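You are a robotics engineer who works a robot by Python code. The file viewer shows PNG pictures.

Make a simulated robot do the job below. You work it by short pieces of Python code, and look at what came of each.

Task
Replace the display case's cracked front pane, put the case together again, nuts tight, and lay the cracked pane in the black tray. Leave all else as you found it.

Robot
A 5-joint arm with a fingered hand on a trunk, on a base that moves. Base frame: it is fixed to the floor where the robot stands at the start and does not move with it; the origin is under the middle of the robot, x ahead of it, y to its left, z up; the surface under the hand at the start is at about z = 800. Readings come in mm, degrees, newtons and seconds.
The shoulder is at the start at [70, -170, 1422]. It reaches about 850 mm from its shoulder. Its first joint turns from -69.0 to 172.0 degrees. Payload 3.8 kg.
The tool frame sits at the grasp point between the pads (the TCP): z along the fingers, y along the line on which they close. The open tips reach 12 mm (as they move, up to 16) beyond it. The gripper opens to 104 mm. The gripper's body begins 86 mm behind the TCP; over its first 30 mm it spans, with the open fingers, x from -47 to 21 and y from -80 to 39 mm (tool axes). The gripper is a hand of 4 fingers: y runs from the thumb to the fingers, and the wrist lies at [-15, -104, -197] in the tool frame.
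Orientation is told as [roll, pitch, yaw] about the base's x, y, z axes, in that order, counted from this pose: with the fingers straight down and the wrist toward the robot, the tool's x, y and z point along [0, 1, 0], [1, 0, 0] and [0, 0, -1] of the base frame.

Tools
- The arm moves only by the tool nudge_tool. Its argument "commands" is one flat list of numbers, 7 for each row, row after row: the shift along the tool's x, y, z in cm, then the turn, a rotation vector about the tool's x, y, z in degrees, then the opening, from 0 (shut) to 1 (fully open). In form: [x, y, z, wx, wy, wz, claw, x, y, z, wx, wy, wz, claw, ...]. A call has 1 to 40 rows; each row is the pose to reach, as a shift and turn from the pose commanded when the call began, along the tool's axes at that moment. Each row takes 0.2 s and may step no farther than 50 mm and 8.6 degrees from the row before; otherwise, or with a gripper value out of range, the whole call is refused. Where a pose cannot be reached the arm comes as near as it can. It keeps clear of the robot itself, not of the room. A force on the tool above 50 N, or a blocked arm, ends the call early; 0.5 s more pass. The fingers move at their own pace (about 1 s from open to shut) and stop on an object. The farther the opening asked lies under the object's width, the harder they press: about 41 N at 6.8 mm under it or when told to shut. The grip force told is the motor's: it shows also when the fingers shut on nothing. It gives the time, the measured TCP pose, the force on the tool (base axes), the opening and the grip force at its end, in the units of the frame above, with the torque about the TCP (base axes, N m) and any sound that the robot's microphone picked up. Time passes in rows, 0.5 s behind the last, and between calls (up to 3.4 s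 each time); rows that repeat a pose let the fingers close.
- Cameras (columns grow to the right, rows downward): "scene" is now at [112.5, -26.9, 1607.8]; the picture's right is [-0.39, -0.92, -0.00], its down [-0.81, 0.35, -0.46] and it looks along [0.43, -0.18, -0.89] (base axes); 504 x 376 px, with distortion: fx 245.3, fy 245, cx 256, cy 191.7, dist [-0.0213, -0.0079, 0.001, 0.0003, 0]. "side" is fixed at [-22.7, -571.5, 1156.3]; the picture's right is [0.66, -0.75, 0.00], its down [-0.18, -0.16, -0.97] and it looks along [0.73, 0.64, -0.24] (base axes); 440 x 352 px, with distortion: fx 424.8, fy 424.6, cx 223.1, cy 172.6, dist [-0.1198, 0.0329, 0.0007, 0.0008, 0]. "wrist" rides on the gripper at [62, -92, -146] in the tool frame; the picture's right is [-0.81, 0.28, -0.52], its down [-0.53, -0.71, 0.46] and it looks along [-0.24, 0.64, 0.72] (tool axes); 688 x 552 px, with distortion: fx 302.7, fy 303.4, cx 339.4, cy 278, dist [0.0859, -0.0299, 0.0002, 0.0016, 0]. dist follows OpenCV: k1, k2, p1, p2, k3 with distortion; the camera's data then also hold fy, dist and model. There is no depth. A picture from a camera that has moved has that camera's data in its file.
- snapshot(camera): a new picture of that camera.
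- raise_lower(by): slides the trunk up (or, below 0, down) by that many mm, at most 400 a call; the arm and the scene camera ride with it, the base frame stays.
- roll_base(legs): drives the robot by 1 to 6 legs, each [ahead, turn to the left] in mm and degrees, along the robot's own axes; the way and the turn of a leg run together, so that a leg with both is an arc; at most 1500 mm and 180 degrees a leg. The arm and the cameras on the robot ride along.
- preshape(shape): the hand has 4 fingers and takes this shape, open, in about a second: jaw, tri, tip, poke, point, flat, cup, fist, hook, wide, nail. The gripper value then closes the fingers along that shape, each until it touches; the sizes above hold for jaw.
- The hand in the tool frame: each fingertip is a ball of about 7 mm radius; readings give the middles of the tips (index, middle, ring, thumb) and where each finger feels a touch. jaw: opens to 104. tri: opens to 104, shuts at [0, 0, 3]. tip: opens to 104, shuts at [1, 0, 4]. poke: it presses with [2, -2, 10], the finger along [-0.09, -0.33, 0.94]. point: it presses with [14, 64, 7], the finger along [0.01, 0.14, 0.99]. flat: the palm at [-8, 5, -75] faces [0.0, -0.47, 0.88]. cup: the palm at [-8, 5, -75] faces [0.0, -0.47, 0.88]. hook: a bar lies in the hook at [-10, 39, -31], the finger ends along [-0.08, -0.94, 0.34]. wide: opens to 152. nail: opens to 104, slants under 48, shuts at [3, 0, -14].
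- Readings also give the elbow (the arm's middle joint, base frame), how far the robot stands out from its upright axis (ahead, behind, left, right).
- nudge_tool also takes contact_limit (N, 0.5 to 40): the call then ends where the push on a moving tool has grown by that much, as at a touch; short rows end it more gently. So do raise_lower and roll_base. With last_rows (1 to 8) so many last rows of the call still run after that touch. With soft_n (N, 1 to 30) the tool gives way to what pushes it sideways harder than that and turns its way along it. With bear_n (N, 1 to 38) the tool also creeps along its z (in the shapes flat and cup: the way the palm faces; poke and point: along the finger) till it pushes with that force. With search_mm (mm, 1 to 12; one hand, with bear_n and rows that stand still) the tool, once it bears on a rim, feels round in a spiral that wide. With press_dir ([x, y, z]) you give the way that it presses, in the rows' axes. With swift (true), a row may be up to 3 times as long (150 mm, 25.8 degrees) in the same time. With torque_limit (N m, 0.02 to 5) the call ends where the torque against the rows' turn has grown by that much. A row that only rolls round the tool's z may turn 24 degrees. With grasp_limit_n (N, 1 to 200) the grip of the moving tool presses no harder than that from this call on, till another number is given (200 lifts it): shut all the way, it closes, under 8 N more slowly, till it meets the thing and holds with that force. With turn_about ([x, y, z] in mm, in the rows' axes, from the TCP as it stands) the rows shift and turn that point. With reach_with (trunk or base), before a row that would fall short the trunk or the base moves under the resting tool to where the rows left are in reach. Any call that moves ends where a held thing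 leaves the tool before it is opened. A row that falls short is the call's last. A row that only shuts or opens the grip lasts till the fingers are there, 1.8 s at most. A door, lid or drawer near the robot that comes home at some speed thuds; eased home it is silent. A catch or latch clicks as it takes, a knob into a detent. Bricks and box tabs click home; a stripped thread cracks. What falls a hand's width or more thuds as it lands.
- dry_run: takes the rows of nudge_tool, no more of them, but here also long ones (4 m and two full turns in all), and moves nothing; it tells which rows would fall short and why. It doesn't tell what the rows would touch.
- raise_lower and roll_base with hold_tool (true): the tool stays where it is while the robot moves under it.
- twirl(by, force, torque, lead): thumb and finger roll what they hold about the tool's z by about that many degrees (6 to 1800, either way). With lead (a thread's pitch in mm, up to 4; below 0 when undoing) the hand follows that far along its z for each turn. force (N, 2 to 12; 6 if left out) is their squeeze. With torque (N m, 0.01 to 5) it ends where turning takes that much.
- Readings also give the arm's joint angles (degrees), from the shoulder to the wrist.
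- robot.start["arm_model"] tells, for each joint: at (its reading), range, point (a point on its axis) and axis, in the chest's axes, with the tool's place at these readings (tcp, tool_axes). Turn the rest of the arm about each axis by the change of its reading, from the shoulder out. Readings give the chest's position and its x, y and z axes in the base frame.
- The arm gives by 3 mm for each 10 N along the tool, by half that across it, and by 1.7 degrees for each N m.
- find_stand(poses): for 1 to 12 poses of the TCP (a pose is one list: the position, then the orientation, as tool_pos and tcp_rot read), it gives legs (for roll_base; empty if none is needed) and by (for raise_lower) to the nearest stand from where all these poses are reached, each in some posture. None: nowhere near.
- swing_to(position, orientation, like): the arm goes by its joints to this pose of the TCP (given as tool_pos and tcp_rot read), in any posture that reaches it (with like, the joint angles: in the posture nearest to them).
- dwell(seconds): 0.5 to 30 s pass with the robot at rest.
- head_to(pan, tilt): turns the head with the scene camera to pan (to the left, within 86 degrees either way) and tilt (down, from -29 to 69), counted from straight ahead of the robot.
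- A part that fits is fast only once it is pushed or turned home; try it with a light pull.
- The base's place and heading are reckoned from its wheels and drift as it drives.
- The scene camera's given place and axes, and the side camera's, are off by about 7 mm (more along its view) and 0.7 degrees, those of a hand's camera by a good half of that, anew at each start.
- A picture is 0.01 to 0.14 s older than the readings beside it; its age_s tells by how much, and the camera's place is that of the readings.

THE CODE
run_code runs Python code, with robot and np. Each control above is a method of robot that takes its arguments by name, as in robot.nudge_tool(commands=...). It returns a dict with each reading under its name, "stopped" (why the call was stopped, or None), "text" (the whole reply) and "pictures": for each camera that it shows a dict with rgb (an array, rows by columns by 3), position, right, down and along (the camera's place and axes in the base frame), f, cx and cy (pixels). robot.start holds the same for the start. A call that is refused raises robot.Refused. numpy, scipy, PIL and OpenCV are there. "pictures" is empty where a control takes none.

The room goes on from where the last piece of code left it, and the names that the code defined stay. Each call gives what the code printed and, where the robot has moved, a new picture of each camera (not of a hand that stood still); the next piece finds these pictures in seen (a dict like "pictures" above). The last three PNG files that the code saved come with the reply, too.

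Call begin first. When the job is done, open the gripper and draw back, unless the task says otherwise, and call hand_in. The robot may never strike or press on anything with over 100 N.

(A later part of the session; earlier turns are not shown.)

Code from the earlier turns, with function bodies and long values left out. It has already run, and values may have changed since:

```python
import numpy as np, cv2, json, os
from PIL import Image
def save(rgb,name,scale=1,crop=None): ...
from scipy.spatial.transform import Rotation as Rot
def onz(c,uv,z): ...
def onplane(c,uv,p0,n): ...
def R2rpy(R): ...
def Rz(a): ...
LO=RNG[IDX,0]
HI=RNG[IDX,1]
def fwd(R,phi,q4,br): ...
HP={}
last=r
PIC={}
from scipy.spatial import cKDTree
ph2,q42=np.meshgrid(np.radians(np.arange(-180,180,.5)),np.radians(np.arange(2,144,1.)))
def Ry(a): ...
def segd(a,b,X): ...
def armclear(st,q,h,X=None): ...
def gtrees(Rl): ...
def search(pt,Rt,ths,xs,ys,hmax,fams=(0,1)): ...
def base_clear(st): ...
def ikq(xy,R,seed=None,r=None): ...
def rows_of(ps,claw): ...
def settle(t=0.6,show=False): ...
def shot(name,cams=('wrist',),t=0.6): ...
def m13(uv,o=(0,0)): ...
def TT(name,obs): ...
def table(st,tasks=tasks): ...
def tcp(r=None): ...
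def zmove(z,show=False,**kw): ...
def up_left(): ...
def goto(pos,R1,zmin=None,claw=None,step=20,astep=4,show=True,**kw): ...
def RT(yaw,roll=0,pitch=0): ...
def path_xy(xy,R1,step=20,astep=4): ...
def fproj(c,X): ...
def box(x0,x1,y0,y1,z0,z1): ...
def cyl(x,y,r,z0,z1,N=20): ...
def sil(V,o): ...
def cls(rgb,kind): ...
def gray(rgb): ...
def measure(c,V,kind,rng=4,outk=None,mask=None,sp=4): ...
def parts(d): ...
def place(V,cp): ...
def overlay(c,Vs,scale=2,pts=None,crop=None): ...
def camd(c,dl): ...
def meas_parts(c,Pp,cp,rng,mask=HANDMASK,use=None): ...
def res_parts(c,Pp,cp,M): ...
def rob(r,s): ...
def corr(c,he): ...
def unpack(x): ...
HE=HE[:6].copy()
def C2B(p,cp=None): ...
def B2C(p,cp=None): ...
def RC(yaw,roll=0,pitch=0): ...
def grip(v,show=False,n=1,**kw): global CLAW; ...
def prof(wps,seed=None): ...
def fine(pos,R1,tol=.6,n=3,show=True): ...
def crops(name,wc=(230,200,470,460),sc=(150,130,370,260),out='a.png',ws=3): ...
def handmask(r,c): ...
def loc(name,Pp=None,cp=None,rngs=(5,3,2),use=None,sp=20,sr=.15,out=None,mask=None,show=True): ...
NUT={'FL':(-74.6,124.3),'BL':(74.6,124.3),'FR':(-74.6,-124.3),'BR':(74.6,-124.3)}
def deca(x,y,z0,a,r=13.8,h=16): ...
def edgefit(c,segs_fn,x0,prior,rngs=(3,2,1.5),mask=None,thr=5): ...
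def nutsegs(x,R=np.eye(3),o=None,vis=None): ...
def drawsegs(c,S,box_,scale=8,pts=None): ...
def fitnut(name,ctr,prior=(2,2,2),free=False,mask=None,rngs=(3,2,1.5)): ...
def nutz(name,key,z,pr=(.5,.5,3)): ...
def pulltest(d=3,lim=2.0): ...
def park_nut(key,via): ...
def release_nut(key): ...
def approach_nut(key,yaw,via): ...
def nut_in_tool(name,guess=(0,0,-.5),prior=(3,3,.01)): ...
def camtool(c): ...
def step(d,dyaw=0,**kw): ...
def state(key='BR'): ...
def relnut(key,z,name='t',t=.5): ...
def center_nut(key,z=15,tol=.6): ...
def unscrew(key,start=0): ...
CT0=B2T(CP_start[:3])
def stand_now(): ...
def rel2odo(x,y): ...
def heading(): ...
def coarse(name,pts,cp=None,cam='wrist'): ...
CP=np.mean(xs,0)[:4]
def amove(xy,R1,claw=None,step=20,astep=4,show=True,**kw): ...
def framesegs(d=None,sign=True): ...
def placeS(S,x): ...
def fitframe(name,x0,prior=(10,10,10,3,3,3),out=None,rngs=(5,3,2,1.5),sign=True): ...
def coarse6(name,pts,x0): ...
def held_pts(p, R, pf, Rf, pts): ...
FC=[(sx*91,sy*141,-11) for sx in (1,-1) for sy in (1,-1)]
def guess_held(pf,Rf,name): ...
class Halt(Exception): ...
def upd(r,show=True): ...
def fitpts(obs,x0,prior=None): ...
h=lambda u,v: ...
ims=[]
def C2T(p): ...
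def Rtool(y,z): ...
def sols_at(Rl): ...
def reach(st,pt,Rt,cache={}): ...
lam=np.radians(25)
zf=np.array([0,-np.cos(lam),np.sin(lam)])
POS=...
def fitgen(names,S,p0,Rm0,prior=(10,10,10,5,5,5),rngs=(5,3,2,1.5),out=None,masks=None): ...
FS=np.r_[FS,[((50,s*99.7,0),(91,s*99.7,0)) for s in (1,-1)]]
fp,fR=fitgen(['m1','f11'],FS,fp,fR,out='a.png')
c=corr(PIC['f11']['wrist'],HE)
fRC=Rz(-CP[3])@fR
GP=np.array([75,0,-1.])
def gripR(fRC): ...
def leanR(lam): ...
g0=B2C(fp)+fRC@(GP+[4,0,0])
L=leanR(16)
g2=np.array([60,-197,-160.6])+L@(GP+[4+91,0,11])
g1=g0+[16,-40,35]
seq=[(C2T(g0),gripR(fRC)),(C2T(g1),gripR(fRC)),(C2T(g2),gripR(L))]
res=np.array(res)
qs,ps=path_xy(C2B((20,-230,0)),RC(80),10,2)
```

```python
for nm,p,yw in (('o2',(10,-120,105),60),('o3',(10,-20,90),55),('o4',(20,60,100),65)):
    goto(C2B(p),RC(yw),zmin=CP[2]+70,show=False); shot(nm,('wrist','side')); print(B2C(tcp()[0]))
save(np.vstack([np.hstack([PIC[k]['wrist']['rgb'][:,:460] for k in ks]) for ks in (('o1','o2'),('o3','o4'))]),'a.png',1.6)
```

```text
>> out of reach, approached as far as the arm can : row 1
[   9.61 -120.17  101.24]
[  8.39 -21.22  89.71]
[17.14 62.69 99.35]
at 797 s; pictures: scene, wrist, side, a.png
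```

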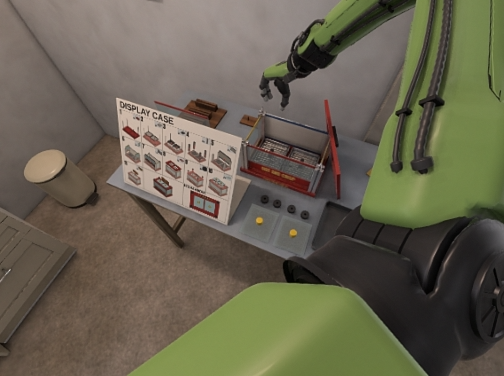

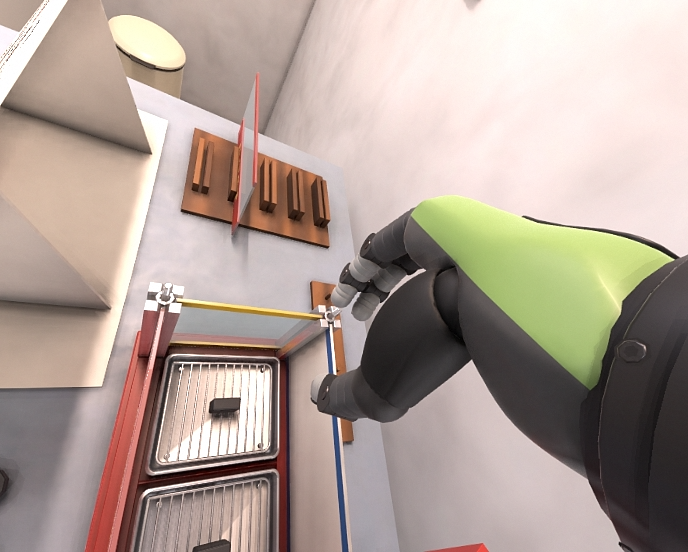

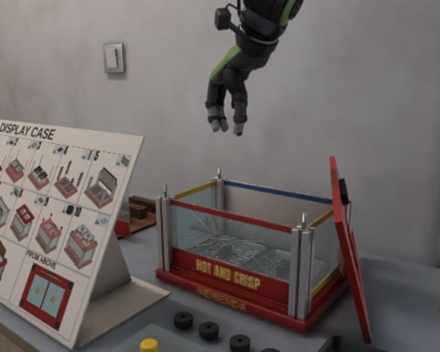

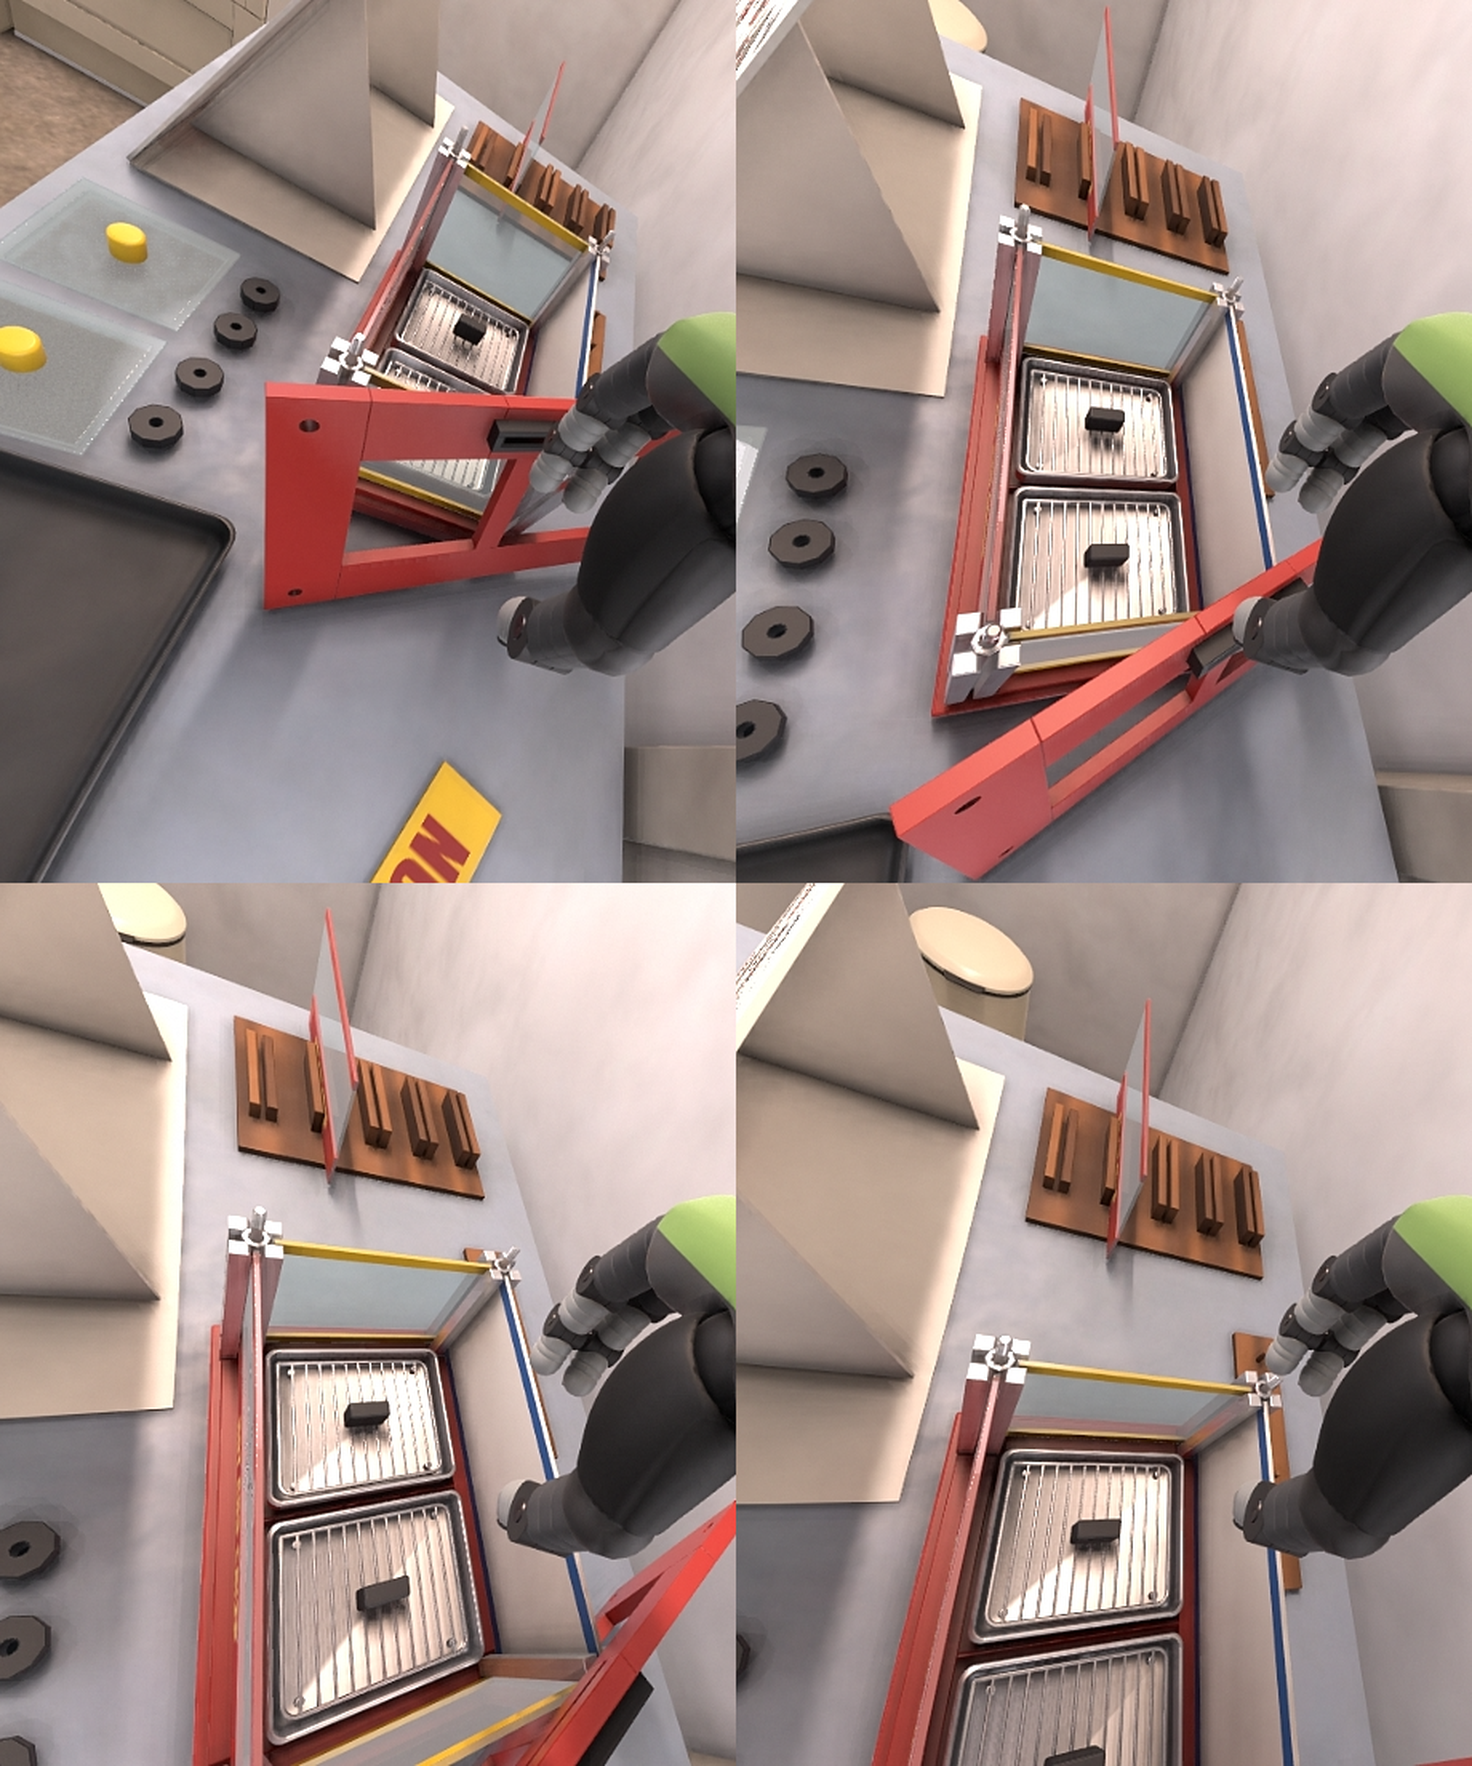

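```python
OD=dict(na=74.8,nb=124.6,pi=4.5,po=13.5,pz=-11.2,ba=90.3,bb=140.7,bz=-144.)
def opensegs(d=None,posts=('FL','BL','FR','BR'),base=True):
    d=d or OD; S=[]
    for k in posts:
        cx=d['na']*(1 if k[0]=='B' else -1); cy=d['nb']*(1 if k[1]=='L' else -1)
        for sx in (1,-1):
            for sy in (1,-1):
                a,b=d['pi'],d['po']; p=[(a+2,a),(b,a),(b,b),(a,b),(a,a+2)]
                p=[(cx+sx*u,cy+sy*v,d['pz']) for u,v in p]; S+=[(p[i],p[i+1]) for i in range(4)]
    return np.array(S,float)
ims=[]
for k,post in (('o2','FR'),('o2','FL'),('o4','FL'),('o4','BL'),('o3','FL'),('o1','FR')):
    c=corr(PIC[k]['wrist'],HE); u=fproj(c,C2B((*NUT[post],-11)))[0].astype(int)
    b=(u[0]-35,u[1]-35,u[0]+35,u[1]+35); ims.append(np.vstack([drawsegs(c,[],b,4),drawsegs(c,placeS(opensegs(),CP),b,4)]))
Image.fromarray(np.hstack(ims)).save('a.png')
```

```text
at 797 s; pictures: a.png
```

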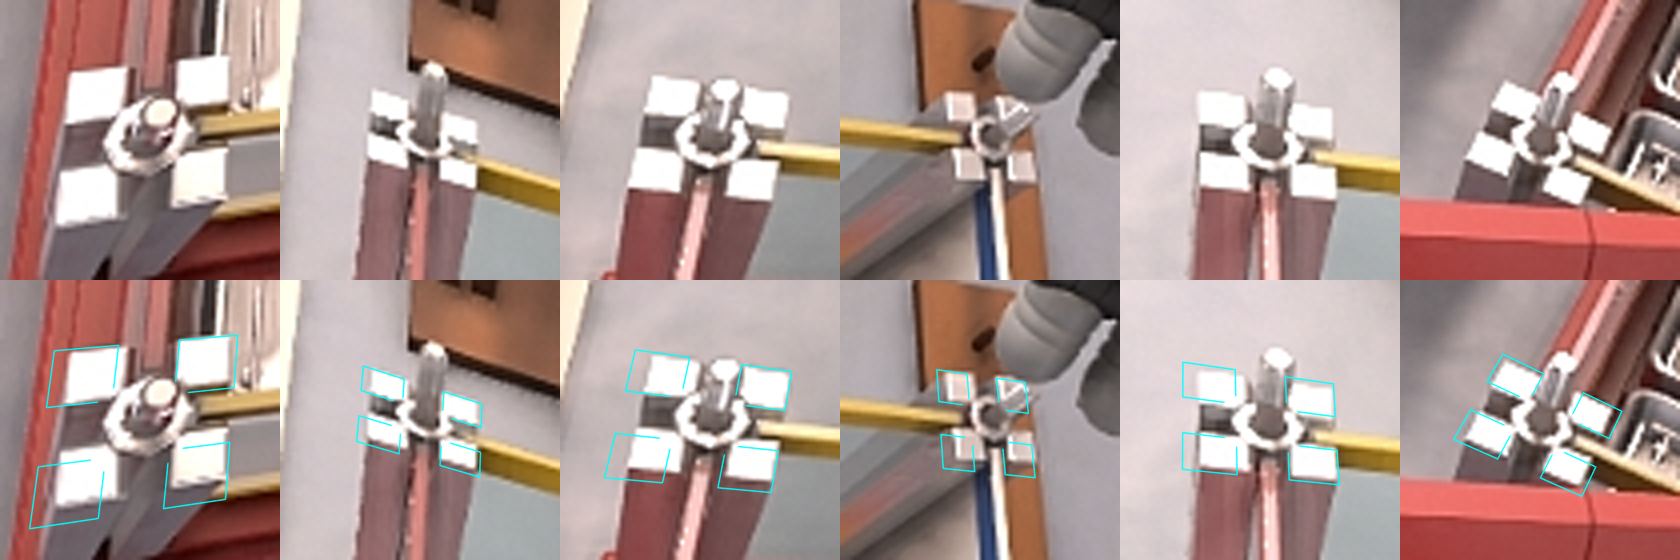

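```python
def postsegs(cx,cy,z,a=3.8,b=12.,yaw=0):
    S=[];R2=Rz(yaw)
    for sx in (1,-1):
        for sy in (1,-1):
            p=[(a+3,a),(b,a),(b,b),(a,b),(a,a+3)]; p=[R2@[sx*u,sy*v,0]+[cx,cy,z] for u,v in p]; S+=[(p[i],p[i+1]) for i in range(4)]
    return np.array(S,float)
for k,post in (('o2','FR'),('o2','FL'),('o4','FL'),('o4','BL'),('o3','FL'),('o3','BL'),('o1','FR')):
    c=corr(PIC[k]['wrist'],HE)
    x,med,m,sc=edgefit(c,lambda x:placeS(postsegs(x[0],x[1],-11.2,x[2],x[3],x[4]),CP),[NUT[post][0]+1,NUT[post][1]+.5,3.8,12,0],np.array([3,3,1,1,10.]),(3,2,1.5),thr=10)
    print(k,post,x,round(med,2),len(m))
POSTA,POSTB=3.8,12.
def opensegs(posts=('FL','BL','FR','BR')): return np.vstack([postsegs(*NUT[k],-11.2,POSTA,POSTB) for k in posts])
def locopen(name,cp=None,posts=('FL','BL','FR','BR'),out=None,extra=None,rngs=(3,2,1.5),sz=.7):
    cp=CP if cp is None else cp; c=corr(PIC[name]['wrist'],HE); S=opensegs(posts)
    if extra is not None: S=np.r_[S,extra]
    x,med,pts,sc=edgefit(c,lambda x:placeS(S,x),cp[:4].copy(),np.array([10,10,sz,2]),rngs,handmask(PIC[name]['r'],c),thr=10)
    print(name,'open case pose',x,'med',round(med,2),len(pts))
    if out: Image.fromarray(drawsegs(c,placeS(S,x),(0,0,688,552),2,pts)).save(out)
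    return x
for k,ps in (('o1',('FL','BL','FR')),('o2',('FL','BL','FR')),('o3',('FL','BL')),('o4',('FL','BL'))): locopen(k,CP+[1,0,0,0],ps)
print(CP)
FRC=(B2C(fp),Rz(-CP[3])@fR)
goto(C2B((-20,40,140)),RC(70),zmin=CP[2]+95,show=False); print(B2C(tcp()[0]),stand_now())
```

```text
o2 FR [ -73.96 -123.18    3.76   11.86    1.85] 0.11 51
o2 FL [-74.23 125.75   3.63  12.11   0.93] 0.13 26
o4 FL [-73.37 125.48   3.73  11.85   0.18] 0.12 41
o4 BL [ 76.36 126.52   3.63  11.94   2.7 ] 0.15 24
o3 FL [-73.55 124.36   3.73  11.97   0.19] 0.11 33
o3 BL [ 75.98 125.31   3.74  12.03   3.4 ] 0.14 23
o1 FR [ -74.93 -124.23    3.67   12.03    2.05] 0.1 32
o1 open case pose [ 506.08 -161.16  962.47    6.27] med 0.25 67
o2 open case pose [ 507.17 -159.84  962.28    6.16] med 0.26 92
o3 open case pose [ 508.6  -160.47  962.      6.37] med 0.18 56
o4 open case pose [ 508.82 -159.27  962.12    6.42] med 0.13 56
[ 506.83 -161.15  961.95    6.01]
[-20.62  39.73 139.8 ] [-147.22 -422.64   59.21]
at 802 s; pictures: scene, wrist, side
```

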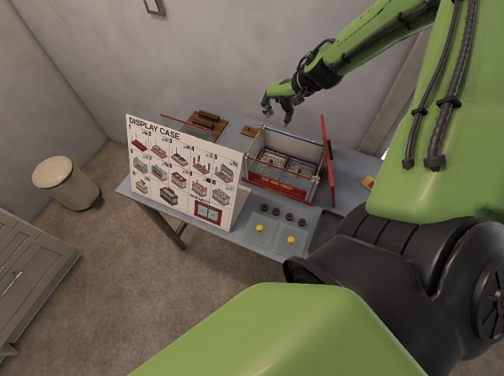

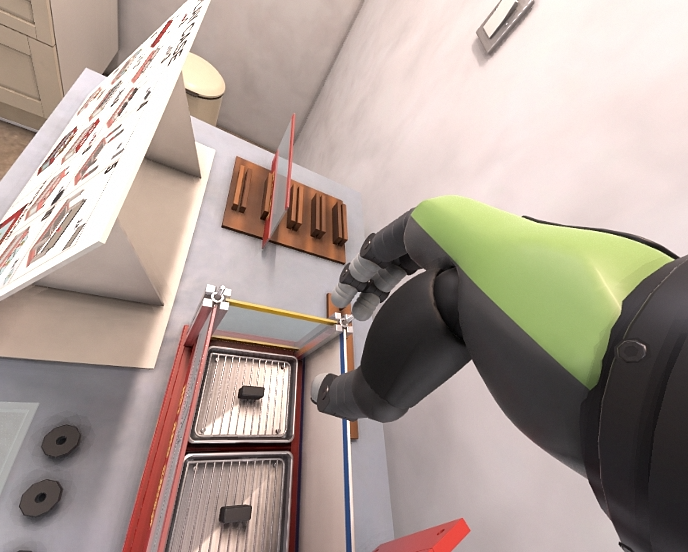

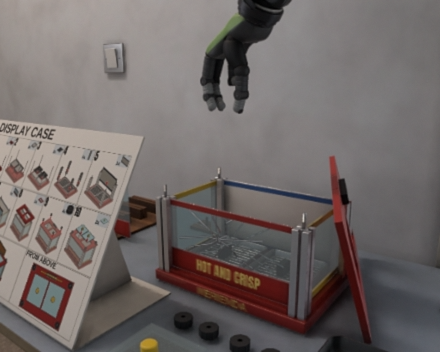

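```python
POSTA=3.7
r=upd(robot.roll_base(legs=[[0,-15.7]])); shot('g1',('wrist','side')); print(B2C(tcp()[0]),stand_now())
x=locopen('g1',posts=('FL','BL','FR'),rngs=(5,3,2,1.5),out='a.png')
```

```text
t 803.2 pos [541.3, -291.3, 1101.7] rot [-0.1, 0.1, 60.1] F [1.5, 0.6, 0.7] w 44.3 g 0.1 q [-49.1, 124.7, 98.8, -1.1, 116.5] h 1415.0 base [-100.6, -424.1, 49.7]  
[  20.4  -133.46  139.85] [-146.18 -423.25   43.57]
g1 open case pose [ 508.84 -162.02  962.18    5.89] med 0.24 92
at 804 s; pictures: scene, wrist, side, a.png
```

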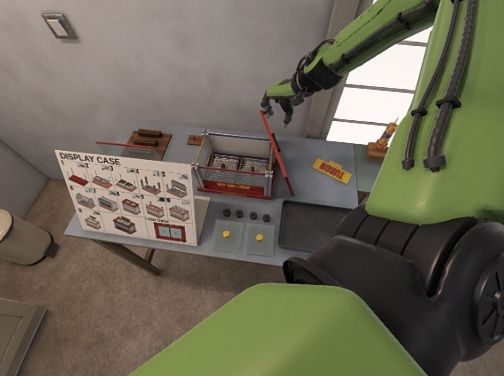

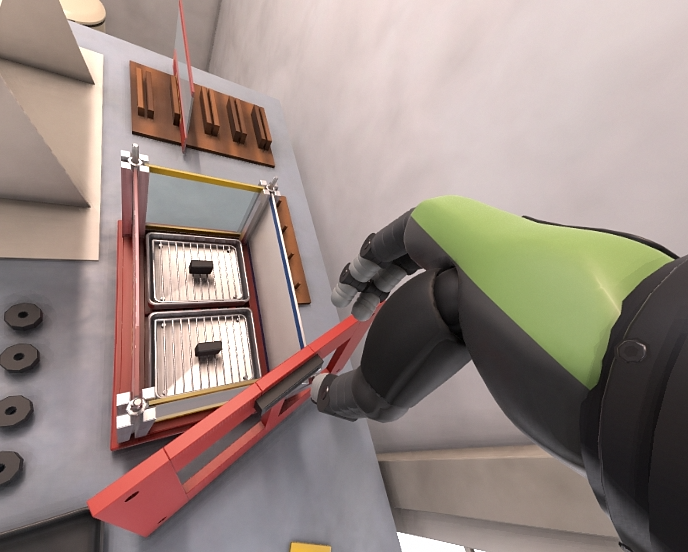

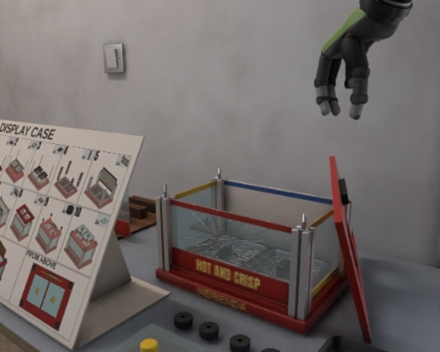

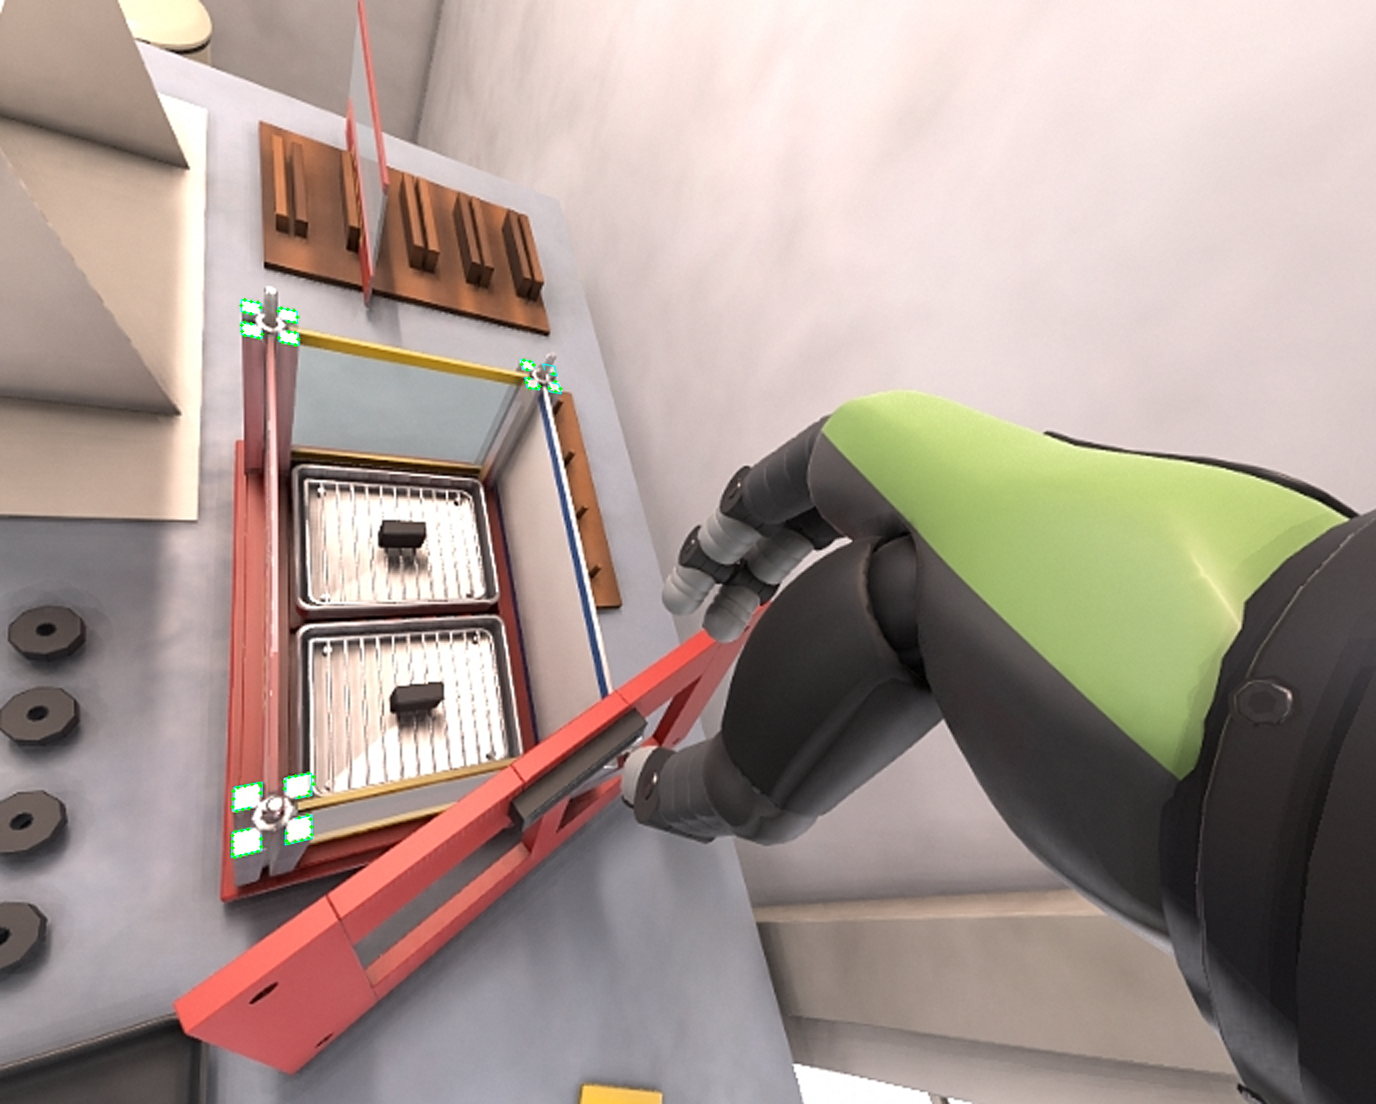

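```python
CP=np.array([508.3,-162.3,962.,5.85])
fp,fR=C2B(FRC[0]),Rz(CP[3])@FRC[1]
Rg=gripR(fR); pg=fp+fR@(GP+[3,0,0]); print(B2C(pg),R2rpy(Rg))
qs,ps=path_xy(pg,Rg,10,2); print([round(p[2]-CP[2]) for p,_ in ps],qs[-1])
assert min(p[2] for p,_ in ps)-CP[2]>80
grip(.5); amove(pg,Rg,step=10,astep=2); settle(); zmove(pg[2]+55); settle(); fine(pg+[0,0,55],Rg,tol=1)
shot('g2',('wrist','side')); fp2,fR2=fitgen(['g2'],FS,fp,fR,prior=(5,5,5,1,1,1),out='a.png'); print(B2C(fp2+fR2@(GP+[3,0,0])))
```

```text
[  36.02 -132.29   18.05] [ -5.3   16.06 118.19]
[140, 141, 143, 144, 146, 147, 149, 150, 152, 153, 155, 156, 158, 160, 161, 162, 164, 165, 166, 168, 169, 169, 170, 171, 171, 172, 172, 172, 171, 171, 170, 169] [-56.24 138.87  76.31  41.49  73.21]
t 811.4 pos [558.2, -290.7, 1130.3] rot [-5.2, 16.1, 118.0] F [-0.2, 0.0, -0.4] w 50.5 g 0.1 q [-56.1, 138.8, 76.3, 41.6, 73.4] h 1414.6 base [-100.6, -424.2, 49.8]  
C [  36.69 -132.34   72.61] err [ 0.67  0.02 -0.44] rot err [-0.16 -0.2  -0.16]
g2 [ 0.42  3.56 -0.06 -0.46  0.03  0.1 ] med 0.18 268
[  36.88 -128.24   17.87]
at 819 s; pictures: scene, wrist, side, a.png
```

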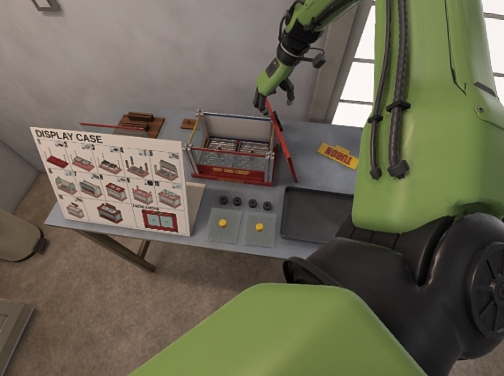

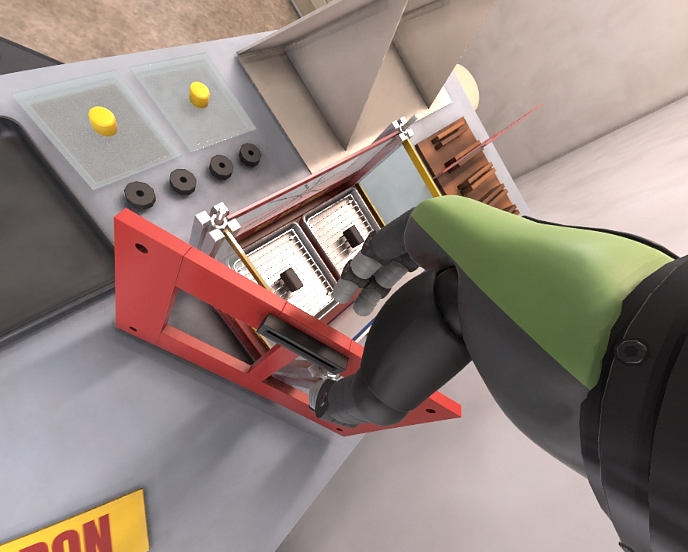

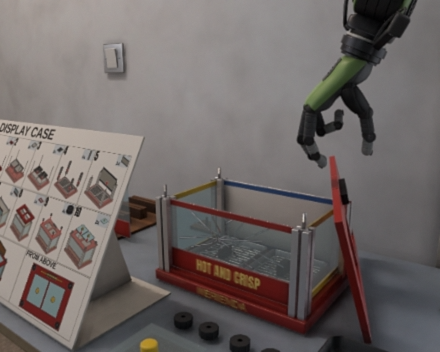

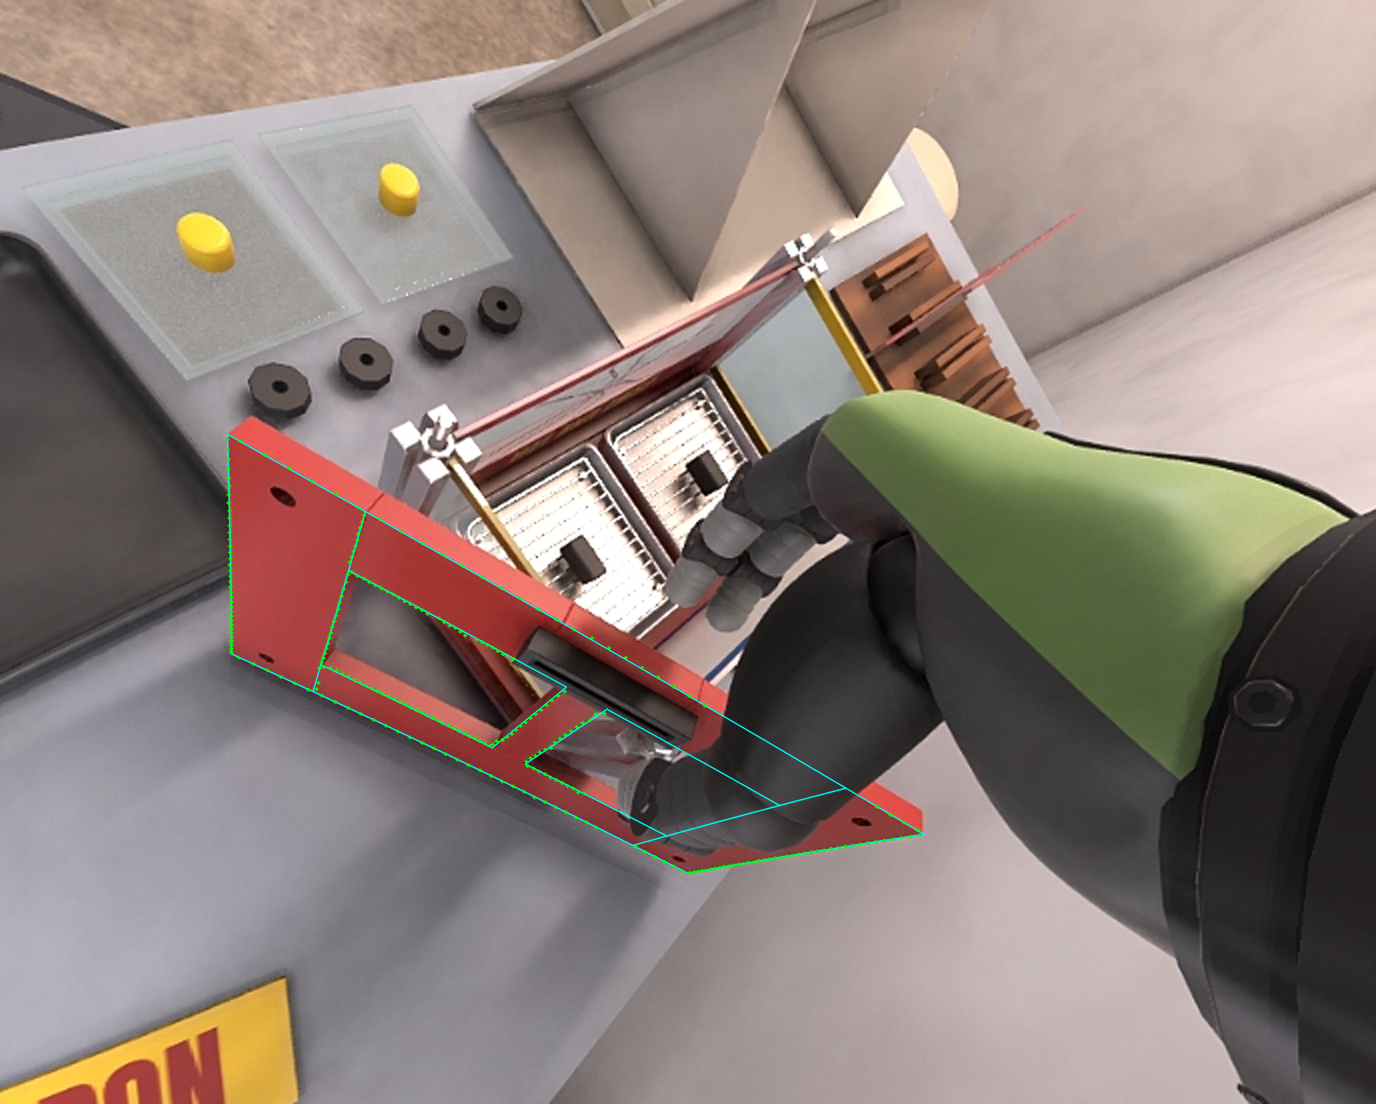

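```python
fp,fR=fp2,fR2; Rg=gripR(fR); GT=np.array([77.5,0,-1.]); pg=fp+fR@GT
fine(pg+[0,0,55],Rg,tol=1)
r=zmove(pg[2]+20,contact_limit=3); assert not r['stopped']
shot('g3',('wrist','side')); fp,fR=fitgen(['g3'],FS,fp,fR,prior=(5,5,5,.5,.5,.5)); pg=fp+fR@GT; print(B2C(pg),'tcp in frame',fR.T@(camtool(PIC['g3']['wrist'])[0]-fp))
r=zmove(pg[2],contact_limit=3); assert not r['stopped']
shot('g4',('wrist','side')); fp,fR=fitgen(['g4'],FS,fp,fR,prior=(5,5,5,.5,.5,.5)); print('tcp in frame',fR.T@(camtool(PIC['g4']['wrist'])[0]-fp),last['fingertips'])
crops('g4',sc=(270,90,420,240))
```

```text
C [  37.27 -128.26   72.77] err [0.28 0.13 0.38] rot err [-0.11 -0.12  0.16]
g3 [ 0.17 -0.4  -0.59 -0.    0.09  0.03] med 0.23 322
[  37.2  -128.79   16.83] tcp in frame [96.32 -3.14  4.67]
g4 [-1.16 -1.11  1.23  0.06 -0.    0.04] med 0.24 345
tcp in frame [76.7  -1.95 -1.32] [[9.3, 32.0, 3.5], [-9.0, 33.3, 3.8], [-25.1, -7.1, -56.4], [-0.3, -34.1, 2.6]]
at 830 s; pictures: scene, wrist, side, a.png
```

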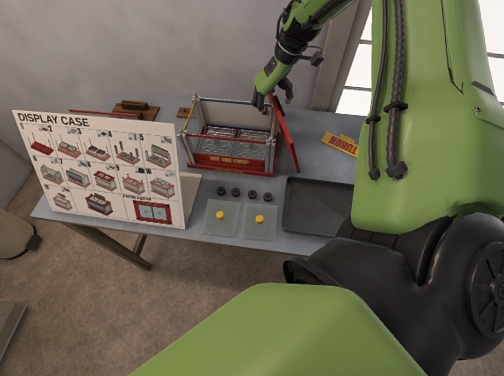

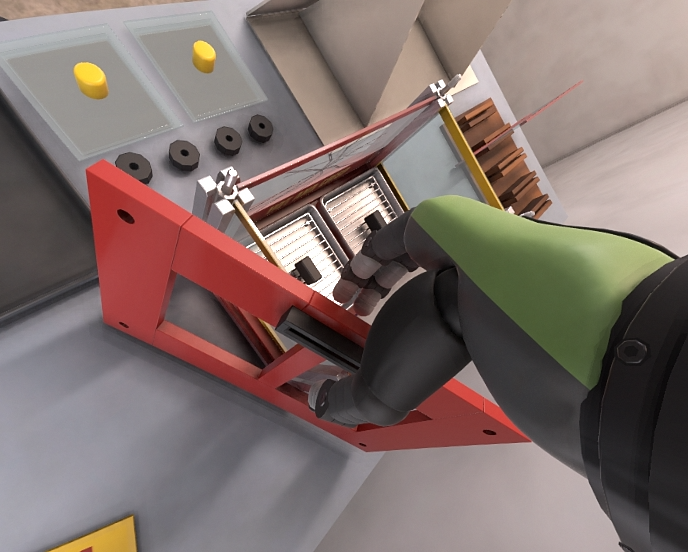

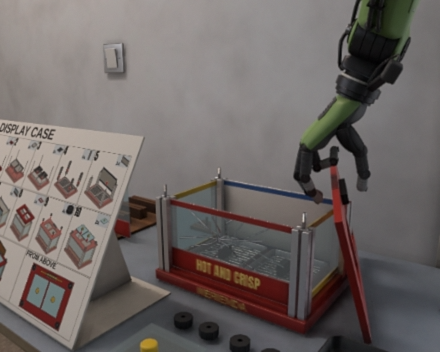

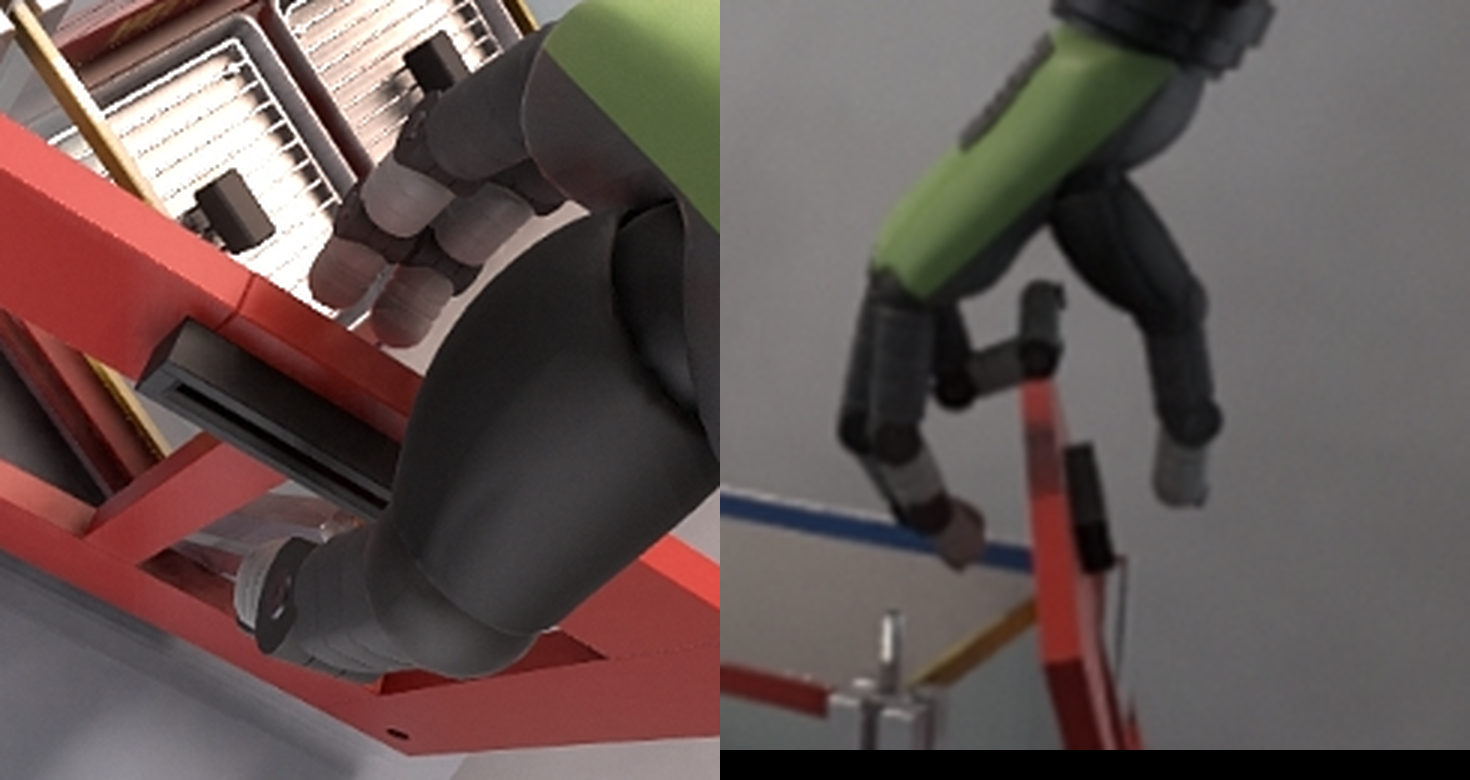

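```python
def inhand(name,S,pf,Rf,prior=(6,6,6,6,6,6),rngs=(8,5,3,2,1.5),out=None,mask=None):
    """refit a held object; pf,Rf: TCP position and tool axes in the object's frame"""
    p,R=camtool(PIC[name]['wrist']); Ro=R@Rf.T
    # rotate about the TCP
    S2=S-pf; c=corr(PIC[name]['wrist'],HE)
    put=lambda x:(p+x[:3]+S2.reshape(-1,3)@(Rot.from_rotvec(np.radians(x[3:])).as_matrix()@Ro).T).reshape(-1,2,3)
    x,med,pts,sc=edgefit(c,put,np.zeros(6),np.array(prior,float),rngs,handmask(PIC[name]['r'],c) if mask is None else mask,thr=8)
    Rn=Rot.from_rotvec(np.radians(x[3:])).as_matrix()@Ro; po=p+x[:3]-Rn@pf; pf2=Rn.T@(p-po); Rf2=Rn.T@R
    print(name,'med',round(med,2),len(pts),'TCP in obj',pf2,'turn in tool axes',R.T@x[3:])
    if out: Image.fromarray(drawsegs(c,put(x),(0,0,688,552),2,pts)).save(out)
    return pf2,Rf2,po,Rn
def feel(): print('F',last.get('mean force'),'M',last['moment'],'w',last['width'],'g',last['grasp_force'],'touch',last.get('touch'))
p,R=camtool(PIC['g4']['wrist']); pf,Rf=fR.T@(p-fp),fR.T@R
grip(0,grasp_limit_n=15); shot('g5',('wrist','side'),1); feel(); pf,Rf,fp,fR=inhand('g5',FS,pf,Rf)
r=upd(robot.raise_lower(by=5,contact_limit=8),False); shot('g6',('wrist','side'),1); feel(); pf,Rf,fp,fR=inhand('g6',FS,pf,Rf)
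print([B2C(fp+fR@np.array(p)) for p in FC])
crops('g6',sc=(270,90,420,240))
```

```text
F [-0.1, 0.74, 0.32] M [0.06, 0.03, 0.03] w 12.6 g 15.0 touch [[8.0, 7.1, 3.4], [-8.6, 7.3, 4.6], None, [-0.6, -12.2, 1.3]]
g5 med 0.37 192 TCP in obj [71.21 -2.66 -0.85] turn in tool axes [ 2.04 -0.58 -1.8 ]
F [-0.56, 0.81, -1.93] M [0.04, 0.05, 0.0] w 12.7 g 15.4 touch [[8.0, 7.4, 4.2], [-8.9, 7.7, 5.4], None, [0.1, -12.2, 0.7]]
g6 med 0.23 355 TCP in obj [77.49 -2.74 -2.13] turn in tool axes [-0.3   0.93 -1.21]
[array([ -97.05, -181.43,   22.41]), array([154.36, -54.83,  39.49]), array([ -62.13, -227.49, -150.17]), array([ 189.28, -100.89, -133.09])]
at 835 s; pictures: scene, wrist, side, a.png
```

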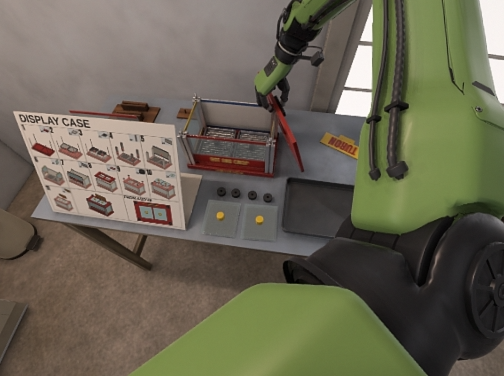

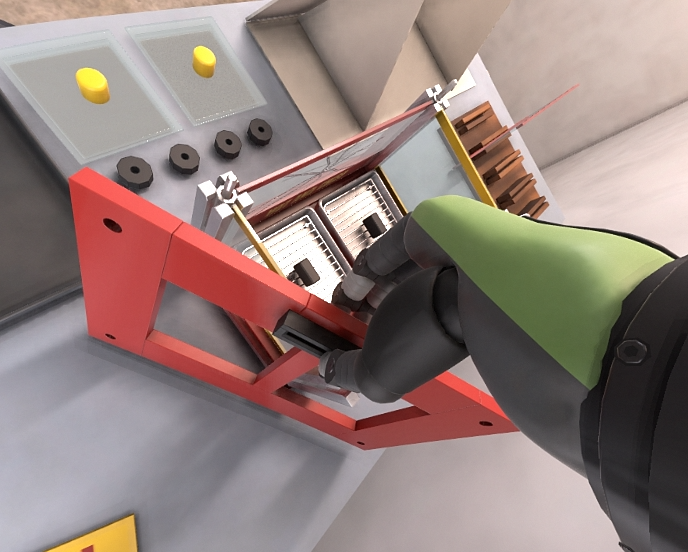

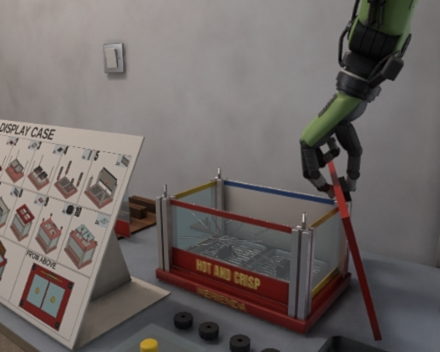

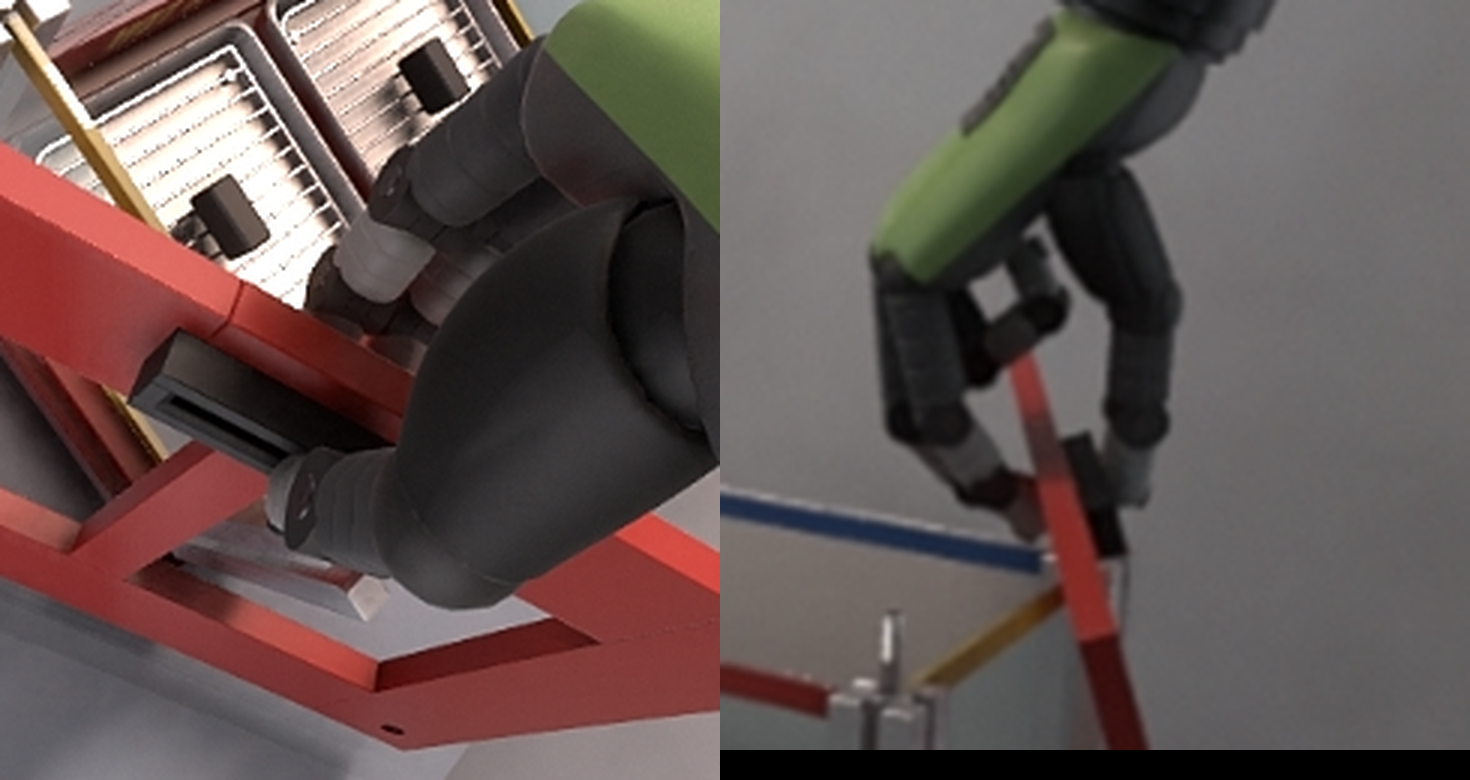

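```python
for i in range(3):
    r=upd(robot.raise_lower(by=10,contact_limit=4),False); shot('g7',('wrist','side'),.7); feel(); pf,Rf,fp,fR=inhand('g7',FS,pf,Rf)
    print('   rod tip in frame',fR.T@(C2B((74.8,-124.6,12))-fp),'post corner',fR.T@(C2B((87,-136.6,-11))-fp))
    if r['stopped']: print(r['stopped']); break
print([B2C(fp+fR@np.array(p)) for p in FC]); print(Rz(-CP[3])@fR)
crops('g7',sc=(270,70,420,220))
```

```text
F [-0.49, 1.3, -2.06] M [0.05, 0.07, 0.02] w 12.8 g 15.1 touch [[8.1, 7.2, 4.5], [-9.2, 7.6, 3.9], None, [-0.8, -11.3, 1.8]]
g7 med 0.24 349 TCP in obj [77.42 -2.69 -2.27] turn in tool axes [-0.22 -0.39 -0.26]
   rod tip in frame [ 52.03 -36.23   3.23] post corner [ 24.86 -40.02  11.54]
F [-0.18, 0.06, -2.27] M [0.04, -0.02, 0.03] w 12.7 g 15.3 touch [[8.1, 7.4, 3.8], [-8.4, 8.2, 4.0], None, [0.5, -11.0, 0.3]]
g7 med 0.24 355 TCP in obj [77.55 -2.83 -2.32] turn in tool axes [0.38 0.03 1.95]
   rod tip in frame [ 42.98 -35.57  -0.55] post corner [ 15.77 -39.77   7.44]
F [-0.01, -0.22, -2.31] M [0.08, 0.02, 0.02] w 12.7 g 15.4 touch [[8.5, 7.1, 4.4], [-7.4, 7.9, 3.5], None, [1.2, -12.1, 1.1]]
g7 med 0.24 360 TCP in obj [77.62 -2.84 -2.29] turn in tool axes [0.04 0.05 0.07]
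   rod tip in frame [ 34.02 -32.85  -5.07] post corner [  6.81 -37.05   2.93]
[array([ -95.65, -178.71,   51.05]), array([158.98, -59.41,  72.36]), array([ -59.86, -224.28, -121.48]), array([ 194.77, -104.98, -100.17])]
[[-0.2  -0.9   0.38]
 [ 0.25 -0.42 -0.87]
 [ 0.95 -0.08  0.31]]
at 840 s; pictures: scene, wrist, side, a.png
```

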